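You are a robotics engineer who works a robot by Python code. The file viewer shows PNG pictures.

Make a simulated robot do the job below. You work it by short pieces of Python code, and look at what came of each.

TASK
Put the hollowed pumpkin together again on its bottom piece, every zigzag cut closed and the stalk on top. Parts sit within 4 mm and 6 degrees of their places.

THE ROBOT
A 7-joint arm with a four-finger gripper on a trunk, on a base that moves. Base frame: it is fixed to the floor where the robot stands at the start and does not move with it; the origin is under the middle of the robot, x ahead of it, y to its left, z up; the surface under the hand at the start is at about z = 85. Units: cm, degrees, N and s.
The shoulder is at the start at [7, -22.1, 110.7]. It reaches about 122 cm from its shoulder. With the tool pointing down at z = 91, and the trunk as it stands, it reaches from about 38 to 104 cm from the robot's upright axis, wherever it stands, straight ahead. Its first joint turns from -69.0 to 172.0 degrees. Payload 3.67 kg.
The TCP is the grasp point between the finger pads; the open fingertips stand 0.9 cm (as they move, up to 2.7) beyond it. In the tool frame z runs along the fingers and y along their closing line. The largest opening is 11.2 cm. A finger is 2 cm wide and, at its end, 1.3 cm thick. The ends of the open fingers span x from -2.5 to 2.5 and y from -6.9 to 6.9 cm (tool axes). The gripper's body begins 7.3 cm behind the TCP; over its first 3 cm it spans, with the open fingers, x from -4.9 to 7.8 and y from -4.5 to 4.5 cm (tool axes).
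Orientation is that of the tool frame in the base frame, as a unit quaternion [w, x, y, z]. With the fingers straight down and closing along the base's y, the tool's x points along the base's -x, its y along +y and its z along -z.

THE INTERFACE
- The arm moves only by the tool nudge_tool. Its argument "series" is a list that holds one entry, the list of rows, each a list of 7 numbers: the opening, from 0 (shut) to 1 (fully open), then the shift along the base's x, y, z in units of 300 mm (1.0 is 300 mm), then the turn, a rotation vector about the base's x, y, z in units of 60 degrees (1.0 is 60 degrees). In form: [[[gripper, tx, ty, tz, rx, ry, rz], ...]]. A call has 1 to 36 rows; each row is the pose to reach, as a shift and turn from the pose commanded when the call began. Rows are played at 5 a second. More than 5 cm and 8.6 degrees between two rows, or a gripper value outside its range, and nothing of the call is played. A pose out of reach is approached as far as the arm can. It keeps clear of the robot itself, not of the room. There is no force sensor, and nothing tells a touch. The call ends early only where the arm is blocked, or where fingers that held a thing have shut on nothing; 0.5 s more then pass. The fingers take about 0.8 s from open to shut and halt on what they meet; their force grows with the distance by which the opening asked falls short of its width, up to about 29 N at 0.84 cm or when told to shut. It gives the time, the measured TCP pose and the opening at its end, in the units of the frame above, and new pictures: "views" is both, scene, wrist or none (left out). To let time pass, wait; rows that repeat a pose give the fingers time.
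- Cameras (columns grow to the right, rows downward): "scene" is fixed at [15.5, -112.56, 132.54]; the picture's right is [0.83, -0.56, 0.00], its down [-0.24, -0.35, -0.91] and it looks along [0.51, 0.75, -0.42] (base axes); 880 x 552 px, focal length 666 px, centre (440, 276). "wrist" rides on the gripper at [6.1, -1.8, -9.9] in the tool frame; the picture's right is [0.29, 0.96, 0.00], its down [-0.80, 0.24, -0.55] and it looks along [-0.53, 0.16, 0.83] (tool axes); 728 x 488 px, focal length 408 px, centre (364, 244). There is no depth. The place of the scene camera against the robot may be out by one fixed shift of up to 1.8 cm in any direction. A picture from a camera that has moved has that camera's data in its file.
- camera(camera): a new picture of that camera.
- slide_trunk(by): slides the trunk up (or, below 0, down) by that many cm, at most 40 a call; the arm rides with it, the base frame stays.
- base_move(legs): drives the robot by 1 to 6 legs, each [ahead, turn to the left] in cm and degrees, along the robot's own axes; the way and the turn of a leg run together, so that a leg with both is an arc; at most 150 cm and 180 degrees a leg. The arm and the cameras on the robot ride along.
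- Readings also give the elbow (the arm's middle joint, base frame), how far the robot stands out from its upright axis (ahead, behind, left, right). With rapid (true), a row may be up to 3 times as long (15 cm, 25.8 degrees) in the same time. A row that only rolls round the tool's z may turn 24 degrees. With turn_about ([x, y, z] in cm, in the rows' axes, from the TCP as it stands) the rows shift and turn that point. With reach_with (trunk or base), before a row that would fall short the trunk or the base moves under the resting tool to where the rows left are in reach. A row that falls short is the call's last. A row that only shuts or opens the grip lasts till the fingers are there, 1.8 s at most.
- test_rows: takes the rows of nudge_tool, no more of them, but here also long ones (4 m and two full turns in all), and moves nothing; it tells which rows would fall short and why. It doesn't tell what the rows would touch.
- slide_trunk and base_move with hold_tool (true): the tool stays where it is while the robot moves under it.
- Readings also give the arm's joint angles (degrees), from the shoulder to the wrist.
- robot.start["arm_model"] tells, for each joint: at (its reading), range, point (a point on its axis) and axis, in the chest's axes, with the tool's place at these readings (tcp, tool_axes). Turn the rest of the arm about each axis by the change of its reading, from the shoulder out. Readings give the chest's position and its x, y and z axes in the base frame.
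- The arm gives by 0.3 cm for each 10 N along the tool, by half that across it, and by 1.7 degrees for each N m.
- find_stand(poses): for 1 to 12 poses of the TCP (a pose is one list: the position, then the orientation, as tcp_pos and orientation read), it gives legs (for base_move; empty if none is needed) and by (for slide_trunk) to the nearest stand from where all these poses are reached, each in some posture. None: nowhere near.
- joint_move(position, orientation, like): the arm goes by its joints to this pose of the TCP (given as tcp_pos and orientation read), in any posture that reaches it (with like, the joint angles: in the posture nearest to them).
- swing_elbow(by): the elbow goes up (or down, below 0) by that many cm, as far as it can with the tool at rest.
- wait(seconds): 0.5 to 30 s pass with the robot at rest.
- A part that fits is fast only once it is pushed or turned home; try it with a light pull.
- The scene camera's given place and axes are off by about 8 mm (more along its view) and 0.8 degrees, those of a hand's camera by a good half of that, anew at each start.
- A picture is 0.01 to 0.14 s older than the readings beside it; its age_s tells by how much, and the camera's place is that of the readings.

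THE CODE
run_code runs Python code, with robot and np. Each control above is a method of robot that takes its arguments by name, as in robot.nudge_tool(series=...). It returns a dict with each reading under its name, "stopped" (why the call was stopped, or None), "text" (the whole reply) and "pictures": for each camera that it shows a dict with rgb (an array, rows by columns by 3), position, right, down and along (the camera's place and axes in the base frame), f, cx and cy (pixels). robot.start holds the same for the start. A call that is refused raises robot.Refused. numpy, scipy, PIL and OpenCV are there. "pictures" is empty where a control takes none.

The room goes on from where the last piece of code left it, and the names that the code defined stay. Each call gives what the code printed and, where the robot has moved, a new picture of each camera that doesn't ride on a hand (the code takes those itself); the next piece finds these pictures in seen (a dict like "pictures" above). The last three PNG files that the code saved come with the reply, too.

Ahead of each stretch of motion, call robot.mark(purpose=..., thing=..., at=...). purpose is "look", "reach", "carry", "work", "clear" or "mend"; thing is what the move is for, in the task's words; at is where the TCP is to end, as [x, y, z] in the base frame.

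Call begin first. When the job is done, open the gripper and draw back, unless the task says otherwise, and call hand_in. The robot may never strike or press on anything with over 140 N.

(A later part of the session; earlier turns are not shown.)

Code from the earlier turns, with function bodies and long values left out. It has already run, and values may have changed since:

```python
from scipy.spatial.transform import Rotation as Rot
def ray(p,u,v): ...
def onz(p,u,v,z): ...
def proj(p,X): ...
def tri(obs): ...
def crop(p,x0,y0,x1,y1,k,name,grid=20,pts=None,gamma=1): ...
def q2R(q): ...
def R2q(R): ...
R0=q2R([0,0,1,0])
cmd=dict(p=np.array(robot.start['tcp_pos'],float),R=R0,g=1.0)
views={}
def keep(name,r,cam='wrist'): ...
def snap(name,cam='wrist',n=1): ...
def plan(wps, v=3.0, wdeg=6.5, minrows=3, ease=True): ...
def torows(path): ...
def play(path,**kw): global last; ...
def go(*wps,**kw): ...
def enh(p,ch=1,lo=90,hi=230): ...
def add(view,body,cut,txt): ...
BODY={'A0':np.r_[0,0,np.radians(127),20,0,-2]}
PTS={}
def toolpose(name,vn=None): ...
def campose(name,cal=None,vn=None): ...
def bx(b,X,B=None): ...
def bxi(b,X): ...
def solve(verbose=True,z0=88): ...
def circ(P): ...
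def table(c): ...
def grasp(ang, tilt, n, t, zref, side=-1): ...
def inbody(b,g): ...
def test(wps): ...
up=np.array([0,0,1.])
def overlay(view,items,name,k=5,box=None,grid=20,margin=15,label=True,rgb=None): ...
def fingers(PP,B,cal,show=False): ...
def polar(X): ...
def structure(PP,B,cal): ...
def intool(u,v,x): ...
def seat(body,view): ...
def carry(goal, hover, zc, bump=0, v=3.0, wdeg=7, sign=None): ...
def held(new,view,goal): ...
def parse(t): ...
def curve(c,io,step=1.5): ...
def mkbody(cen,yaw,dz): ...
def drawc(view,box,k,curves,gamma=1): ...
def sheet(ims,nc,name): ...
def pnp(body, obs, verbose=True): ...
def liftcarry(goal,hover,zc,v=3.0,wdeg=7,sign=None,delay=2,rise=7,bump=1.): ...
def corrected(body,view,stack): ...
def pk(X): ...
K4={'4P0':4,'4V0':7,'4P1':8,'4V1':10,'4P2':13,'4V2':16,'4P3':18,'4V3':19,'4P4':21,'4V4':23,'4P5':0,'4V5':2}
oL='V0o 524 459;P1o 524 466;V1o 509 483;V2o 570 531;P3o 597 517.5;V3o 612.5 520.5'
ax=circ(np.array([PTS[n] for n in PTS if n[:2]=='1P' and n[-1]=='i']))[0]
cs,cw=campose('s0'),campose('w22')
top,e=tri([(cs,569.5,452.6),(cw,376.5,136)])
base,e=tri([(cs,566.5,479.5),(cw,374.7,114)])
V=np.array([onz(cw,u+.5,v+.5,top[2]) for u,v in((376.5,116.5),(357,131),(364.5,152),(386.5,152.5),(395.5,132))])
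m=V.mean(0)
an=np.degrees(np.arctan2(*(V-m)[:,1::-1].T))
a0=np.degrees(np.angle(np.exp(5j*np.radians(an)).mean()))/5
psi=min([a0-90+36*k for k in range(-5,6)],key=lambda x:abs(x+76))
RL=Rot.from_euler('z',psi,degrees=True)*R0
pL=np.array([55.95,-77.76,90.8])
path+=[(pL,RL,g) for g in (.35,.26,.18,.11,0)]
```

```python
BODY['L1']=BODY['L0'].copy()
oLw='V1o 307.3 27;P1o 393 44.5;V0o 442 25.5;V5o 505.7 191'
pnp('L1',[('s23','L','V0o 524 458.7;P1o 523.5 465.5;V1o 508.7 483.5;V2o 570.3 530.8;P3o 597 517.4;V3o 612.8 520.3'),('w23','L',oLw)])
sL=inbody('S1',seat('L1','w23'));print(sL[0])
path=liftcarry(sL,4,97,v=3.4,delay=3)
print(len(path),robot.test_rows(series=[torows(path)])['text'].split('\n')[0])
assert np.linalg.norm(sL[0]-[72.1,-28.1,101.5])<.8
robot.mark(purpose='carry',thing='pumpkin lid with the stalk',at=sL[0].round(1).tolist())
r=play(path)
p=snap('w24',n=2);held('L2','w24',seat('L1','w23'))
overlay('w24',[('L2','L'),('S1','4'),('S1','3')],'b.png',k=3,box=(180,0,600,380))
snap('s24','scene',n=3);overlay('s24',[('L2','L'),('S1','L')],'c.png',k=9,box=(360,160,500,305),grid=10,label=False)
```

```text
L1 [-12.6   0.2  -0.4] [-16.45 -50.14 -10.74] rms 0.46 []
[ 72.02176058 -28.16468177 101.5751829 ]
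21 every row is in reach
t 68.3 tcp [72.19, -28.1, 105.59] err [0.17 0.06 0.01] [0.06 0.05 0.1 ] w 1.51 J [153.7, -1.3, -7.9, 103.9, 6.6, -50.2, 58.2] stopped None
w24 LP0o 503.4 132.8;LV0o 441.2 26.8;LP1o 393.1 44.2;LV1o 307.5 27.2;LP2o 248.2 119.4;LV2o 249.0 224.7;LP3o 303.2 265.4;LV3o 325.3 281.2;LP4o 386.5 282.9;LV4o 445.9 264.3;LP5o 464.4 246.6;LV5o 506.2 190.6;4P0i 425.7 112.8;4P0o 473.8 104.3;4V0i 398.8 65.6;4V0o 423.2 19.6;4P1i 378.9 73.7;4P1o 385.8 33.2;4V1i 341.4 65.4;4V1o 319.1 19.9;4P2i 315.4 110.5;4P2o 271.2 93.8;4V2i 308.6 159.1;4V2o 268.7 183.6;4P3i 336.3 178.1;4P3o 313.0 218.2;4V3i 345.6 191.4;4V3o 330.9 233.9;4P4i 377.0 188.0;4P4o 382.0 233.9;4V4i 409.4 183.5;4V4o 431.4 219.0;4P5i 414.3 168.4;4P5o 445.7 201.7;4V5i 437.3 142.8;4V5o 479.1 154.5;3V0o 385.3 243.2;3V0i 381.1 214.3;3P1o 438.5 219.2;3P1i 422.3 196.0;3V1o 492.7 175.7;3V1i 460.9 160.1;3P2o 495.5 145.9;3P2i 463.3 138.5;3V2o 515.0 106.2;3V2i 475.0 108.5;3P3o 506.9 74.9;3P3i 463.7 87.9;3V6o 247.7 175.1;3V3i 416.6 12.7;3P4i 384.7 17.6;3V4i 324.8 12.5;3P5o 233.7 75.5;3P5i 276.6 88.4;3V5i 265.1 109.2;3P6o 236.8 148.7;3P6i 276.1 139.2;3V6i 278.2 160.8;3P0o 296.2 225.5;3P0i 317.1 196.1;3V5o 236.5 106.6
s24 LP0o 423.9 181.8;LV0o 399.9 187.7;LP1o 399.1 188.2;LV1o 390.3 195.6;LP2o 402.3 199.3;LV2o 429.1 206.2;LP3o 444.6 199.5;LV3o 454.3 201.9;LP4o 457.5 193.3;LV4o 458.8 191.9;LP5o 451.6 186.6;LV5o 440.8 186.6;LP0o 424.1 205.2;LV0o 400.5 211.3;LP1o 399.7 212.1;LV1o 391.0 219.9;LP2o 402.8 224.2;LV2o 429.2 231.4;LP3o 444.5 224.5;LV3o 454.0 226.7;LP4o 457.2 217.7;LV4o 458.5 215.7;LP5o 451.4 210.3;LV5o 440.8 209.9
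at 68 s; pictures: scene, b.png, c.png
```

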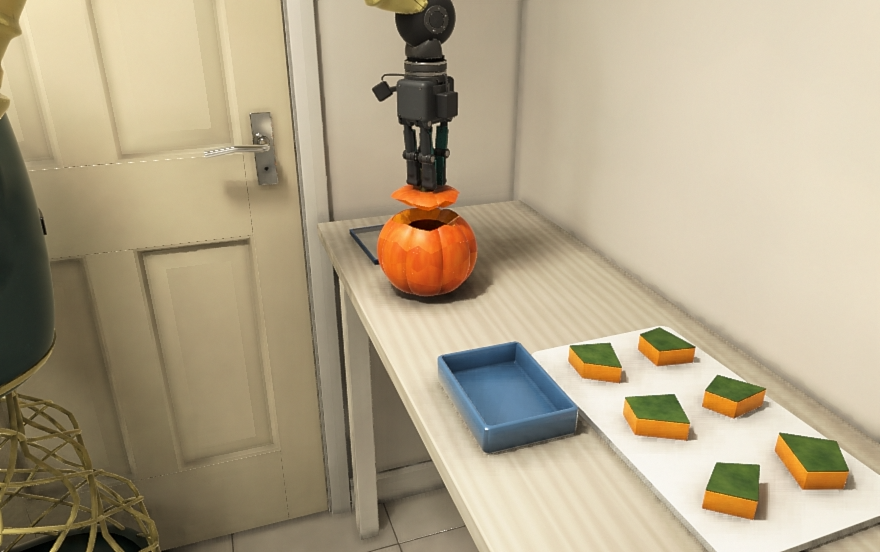

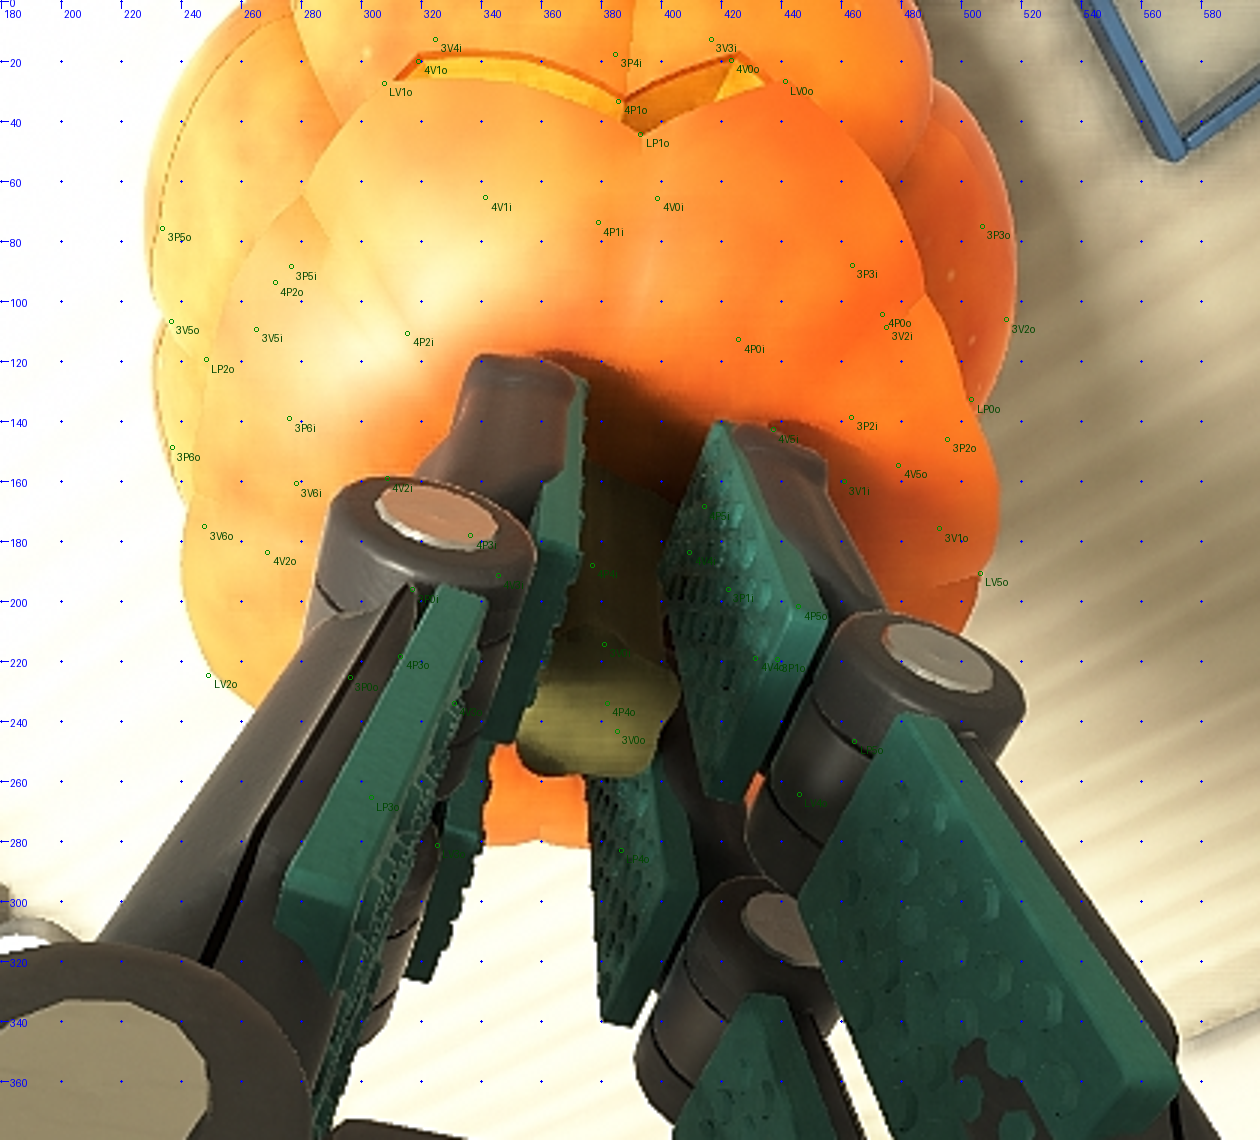

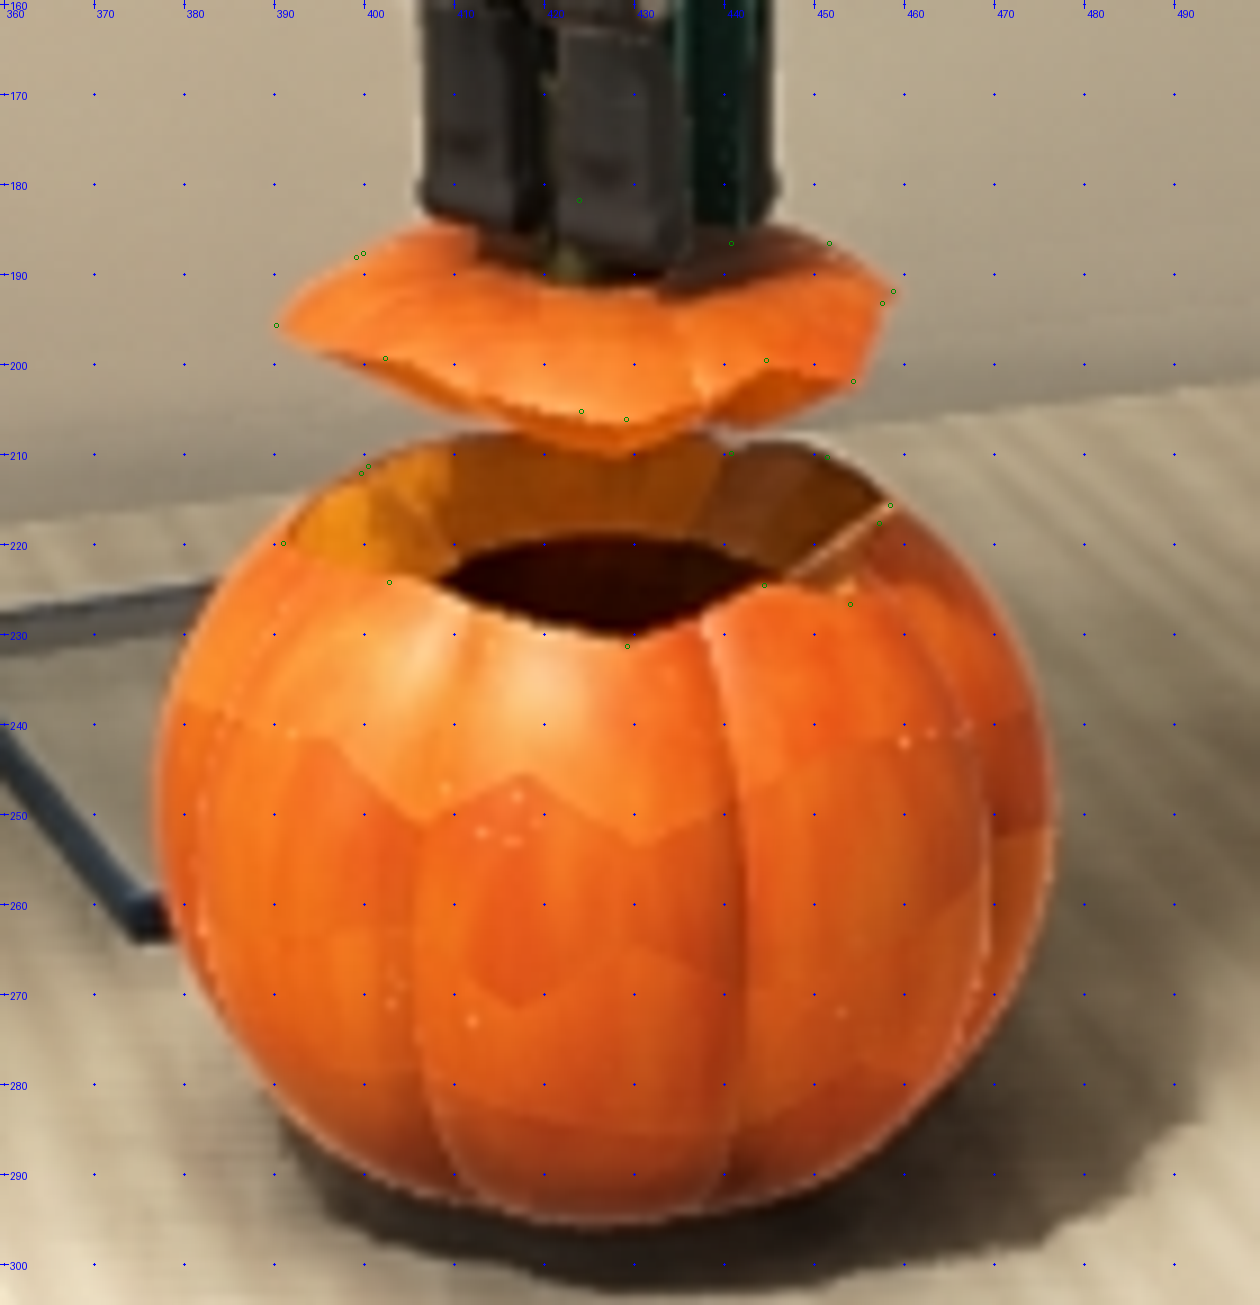

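```python
tg=corrected('L2','w24','S1');pT=tg[0].copy();pT[:2]=(pT[:2]+cmd['p'][:2])/2;print(pT)
robot.mark(purpose='carry',thing='pumpkin lid with the stalk',at=pT.round(1).tolist())
r=play([(pT+[0,0,h],tg[1],0) for h in (3.3,2.2,1.2,.5,.1,-.1)])
p=snap('w25',n=2);overlay('w25',[('S1','L')],'b.png',k=3,box=(180,0,600,380))
snap('s25','scene',n=3);crop(views['s25'],360,180,500,305,8,'c.png',0)
```

```text
[ 72.00398574 -28.18373383 101.51074969]
t 69.6 tcp [72.05, -28.02, 101.7] err [0.05 0.16 0.29] [0.11 0.13 0.13] w 1.51 J [151.0, -1.1, -7.7, 105.3, 7.0, -46.1, 57.9] stopped None
w25 LP0o 498.9 134.8;LV0o 437.2 30.2;LP1o 389.7 47.4;LV1o 305.2 30.5;LP2o 246.6 121.4;LV2o 247.6 225.3;LP3o 301.3 265.7;LV3o 323.3 281.4;LP4o 384.0 283.1;LV4o 442.8 264.7;LP5o 461.0 247.2;LV5o 502.2 191.8
at 70 s; pictures: scene, b.png, c.png
```

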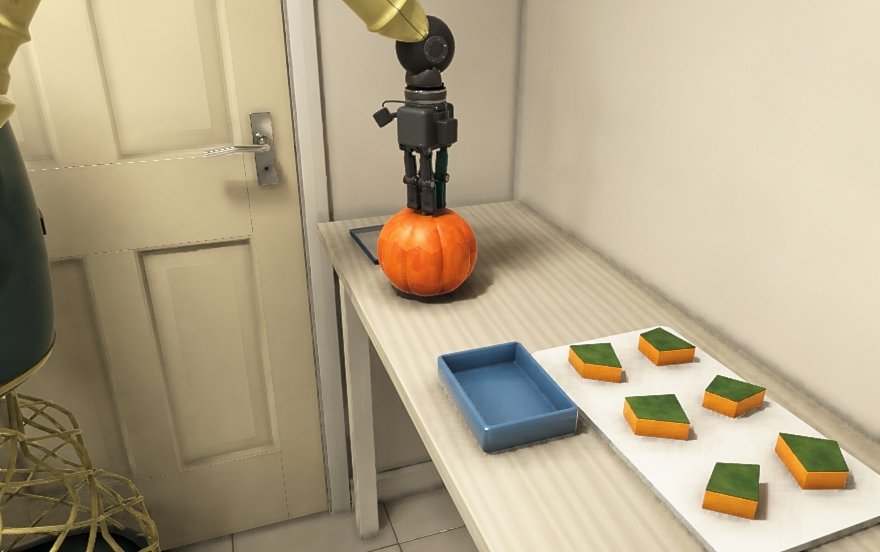

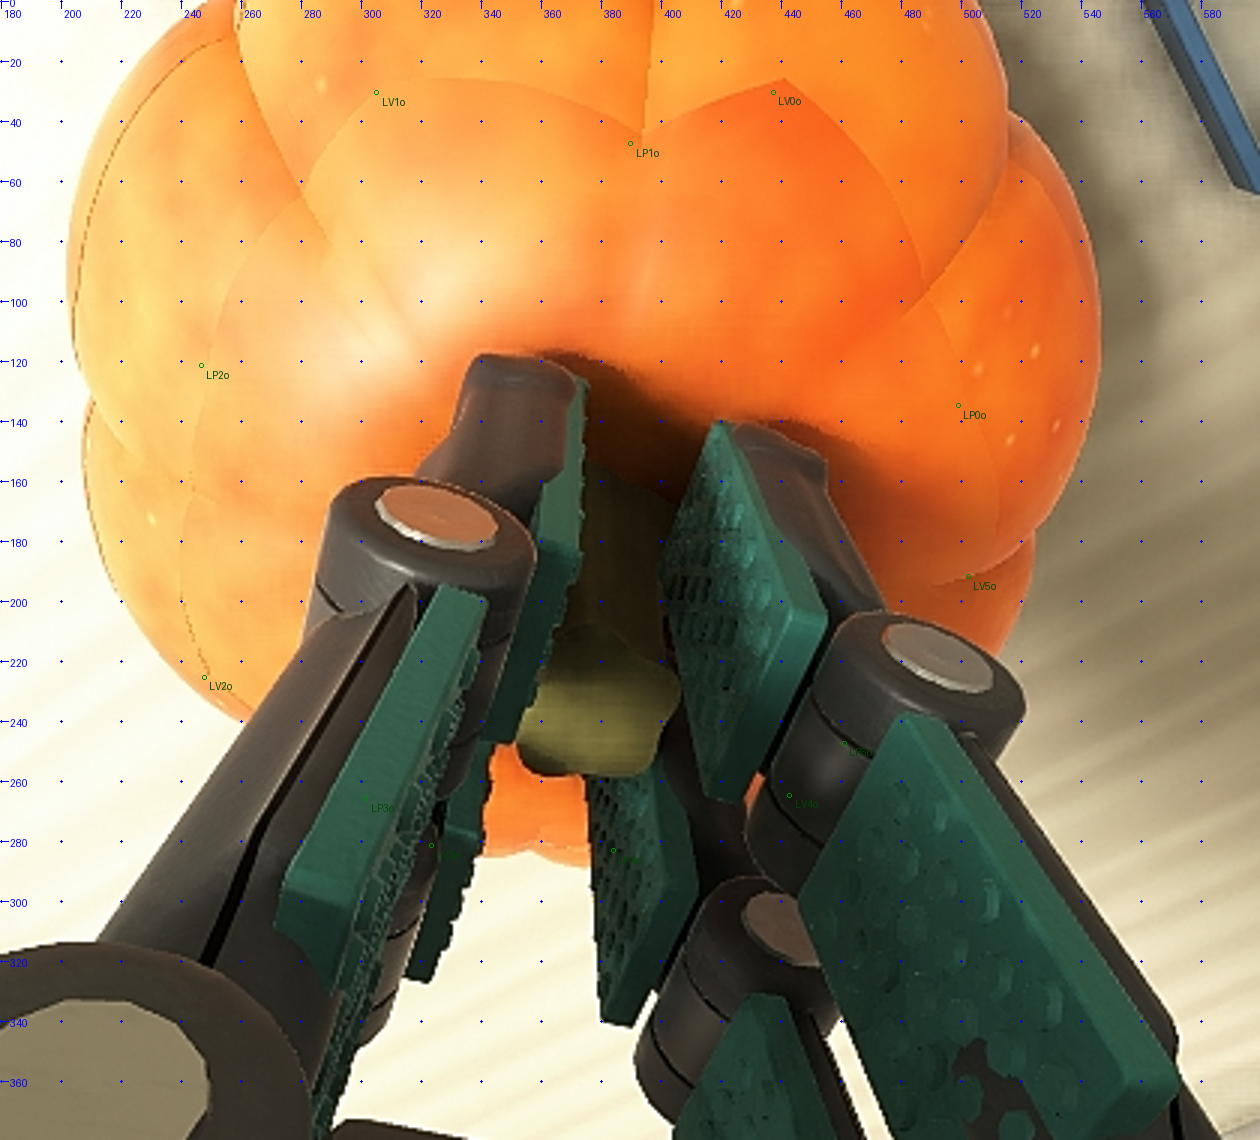

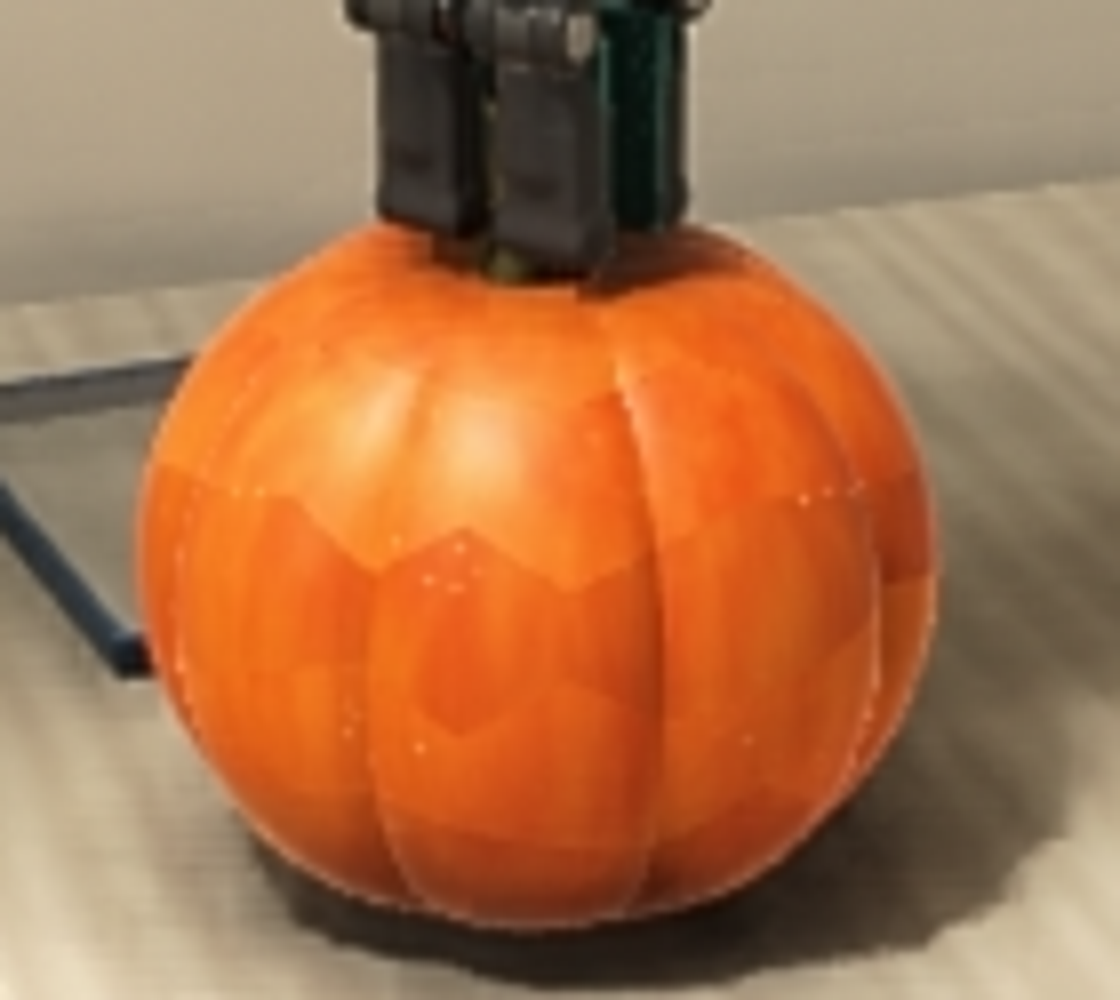

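```python
p1=cmd['p'].copy();R1=cmd['R'];p2=p1+[-3,4,14]
robot.mark(purpose='clear',thing='pumpkin',at=p2.round(1).tolist())
r=play([(p1,R1,.18),(p1,R1,.27),(p1,R1,.38)]+[(p1+np.array(d),R1,g) for d,g in (([0,0,.8],.5),([0,0,2.8],.62),([-.3,.4,5.5],.75),([-1.1,1.5,8.4],.88),([-2,2.7,11],1),([-2.7,3.6,13],1),([-3,4,14],1))])
p=snap('w26',n=2);overlay('w26',[('S1','L')],'b.png',k=4,margin=55,label=False,grid=0)
snap('s26','scene',n=3);crop(views['s26'],360,175,500,305,8,'c.png',0)
```

```text
t 72.7 tcp [68.98, -23.89, 115.17] err [-0.02  0.29 -0.24] [-0.02 -0.06  0.04] w 11.17 J [162.3, -4.5, -6.0, 103.9, 7.6, -58.9, 60.8] stopped None
w26 LP0o 431.0 142.2;LV0o 397.6 91.5;LP1o 374.3 100.2;LV1o 332.9 91.7;LP2o 301.8 135.6;LV2o 297.6 192.0;LP3o 327.1 215.2;LV3o 338.9 225.9;LP4o 373.7 225.8;LV4o 407.5 215.6;LP5o 416.1 204.0;LV5o 437.6 172.7
at 73 s; pictures: scene, b.png, c.png
```

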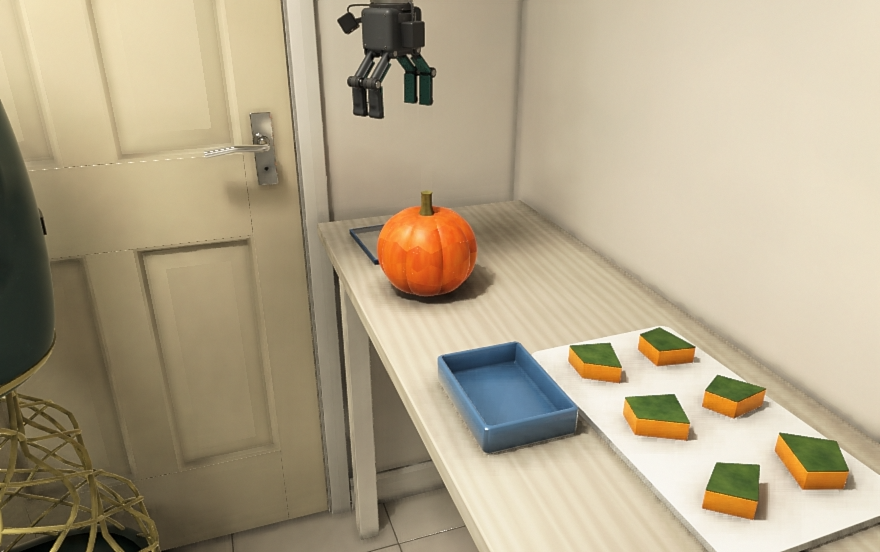

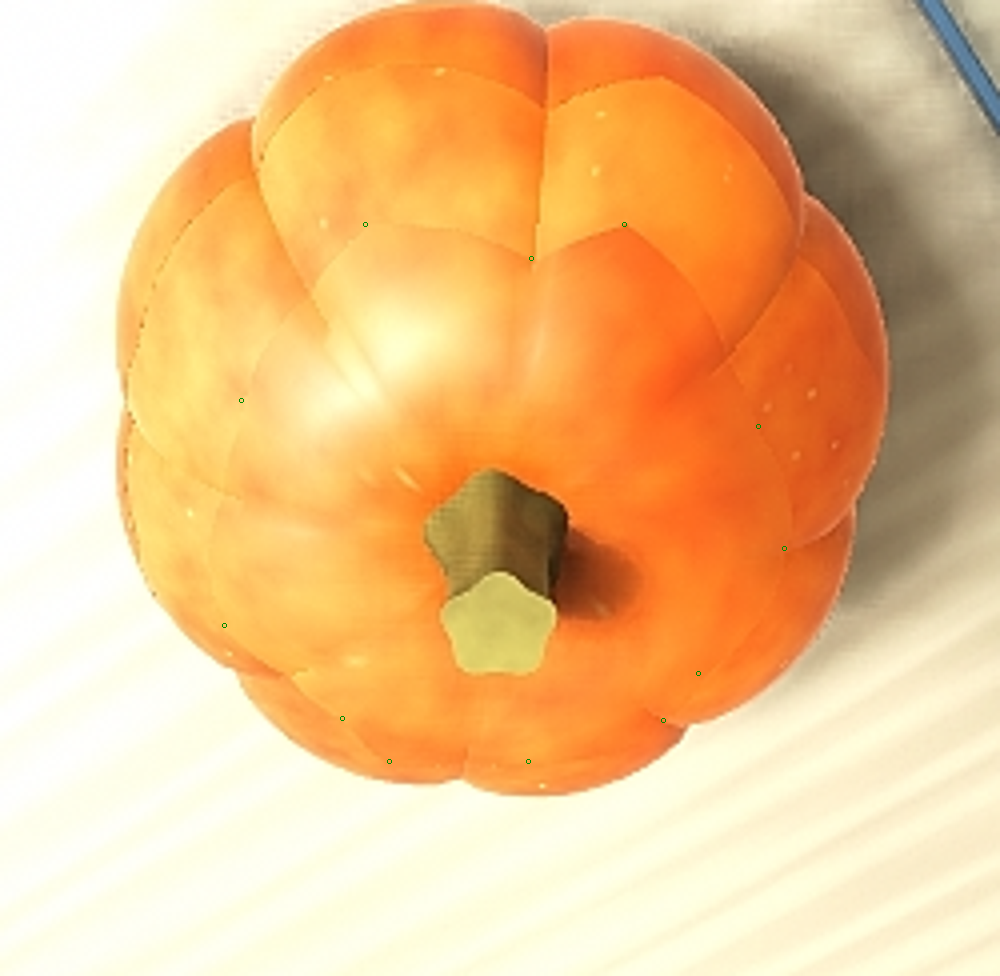

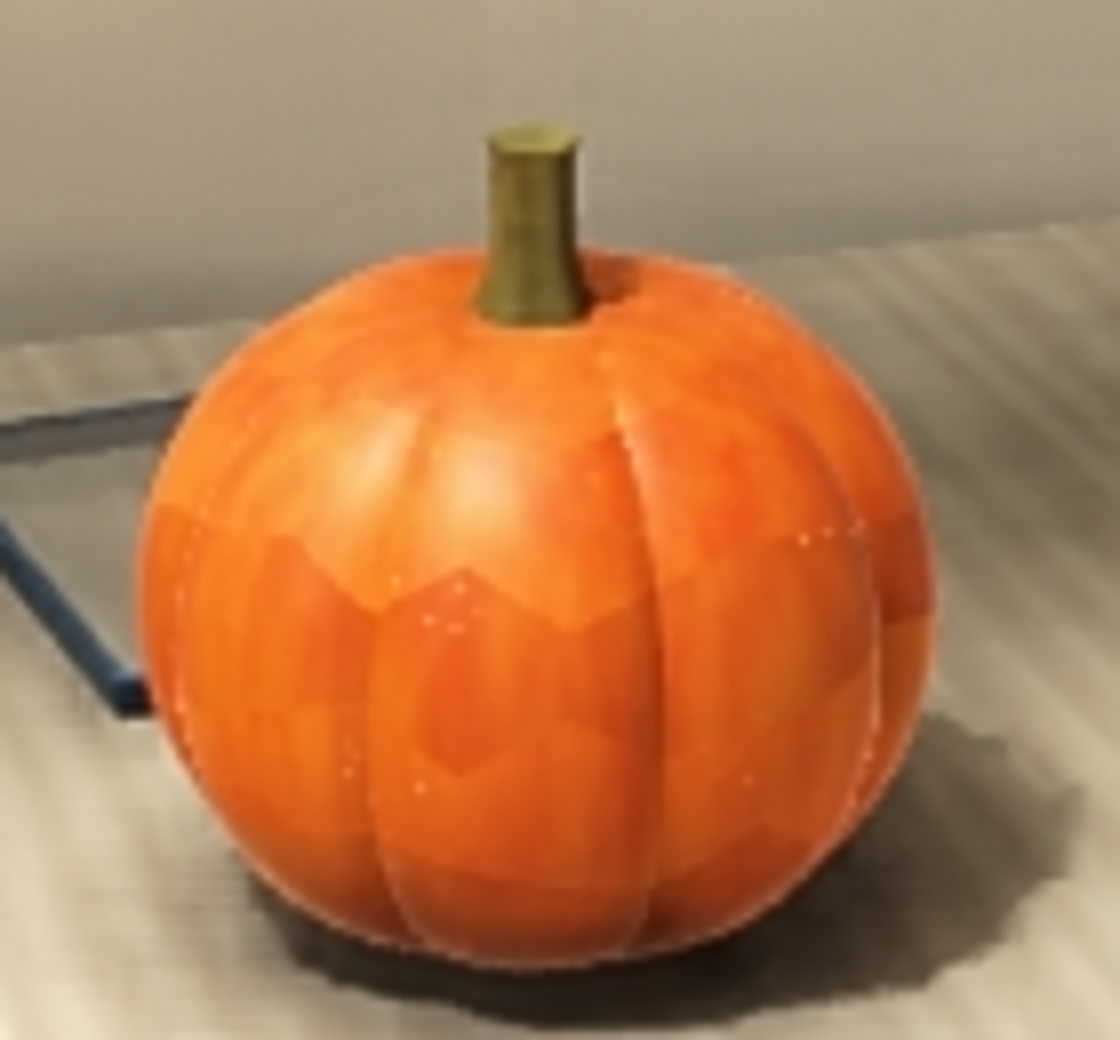

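Request:
hand_in()

```text
Handed in.
```

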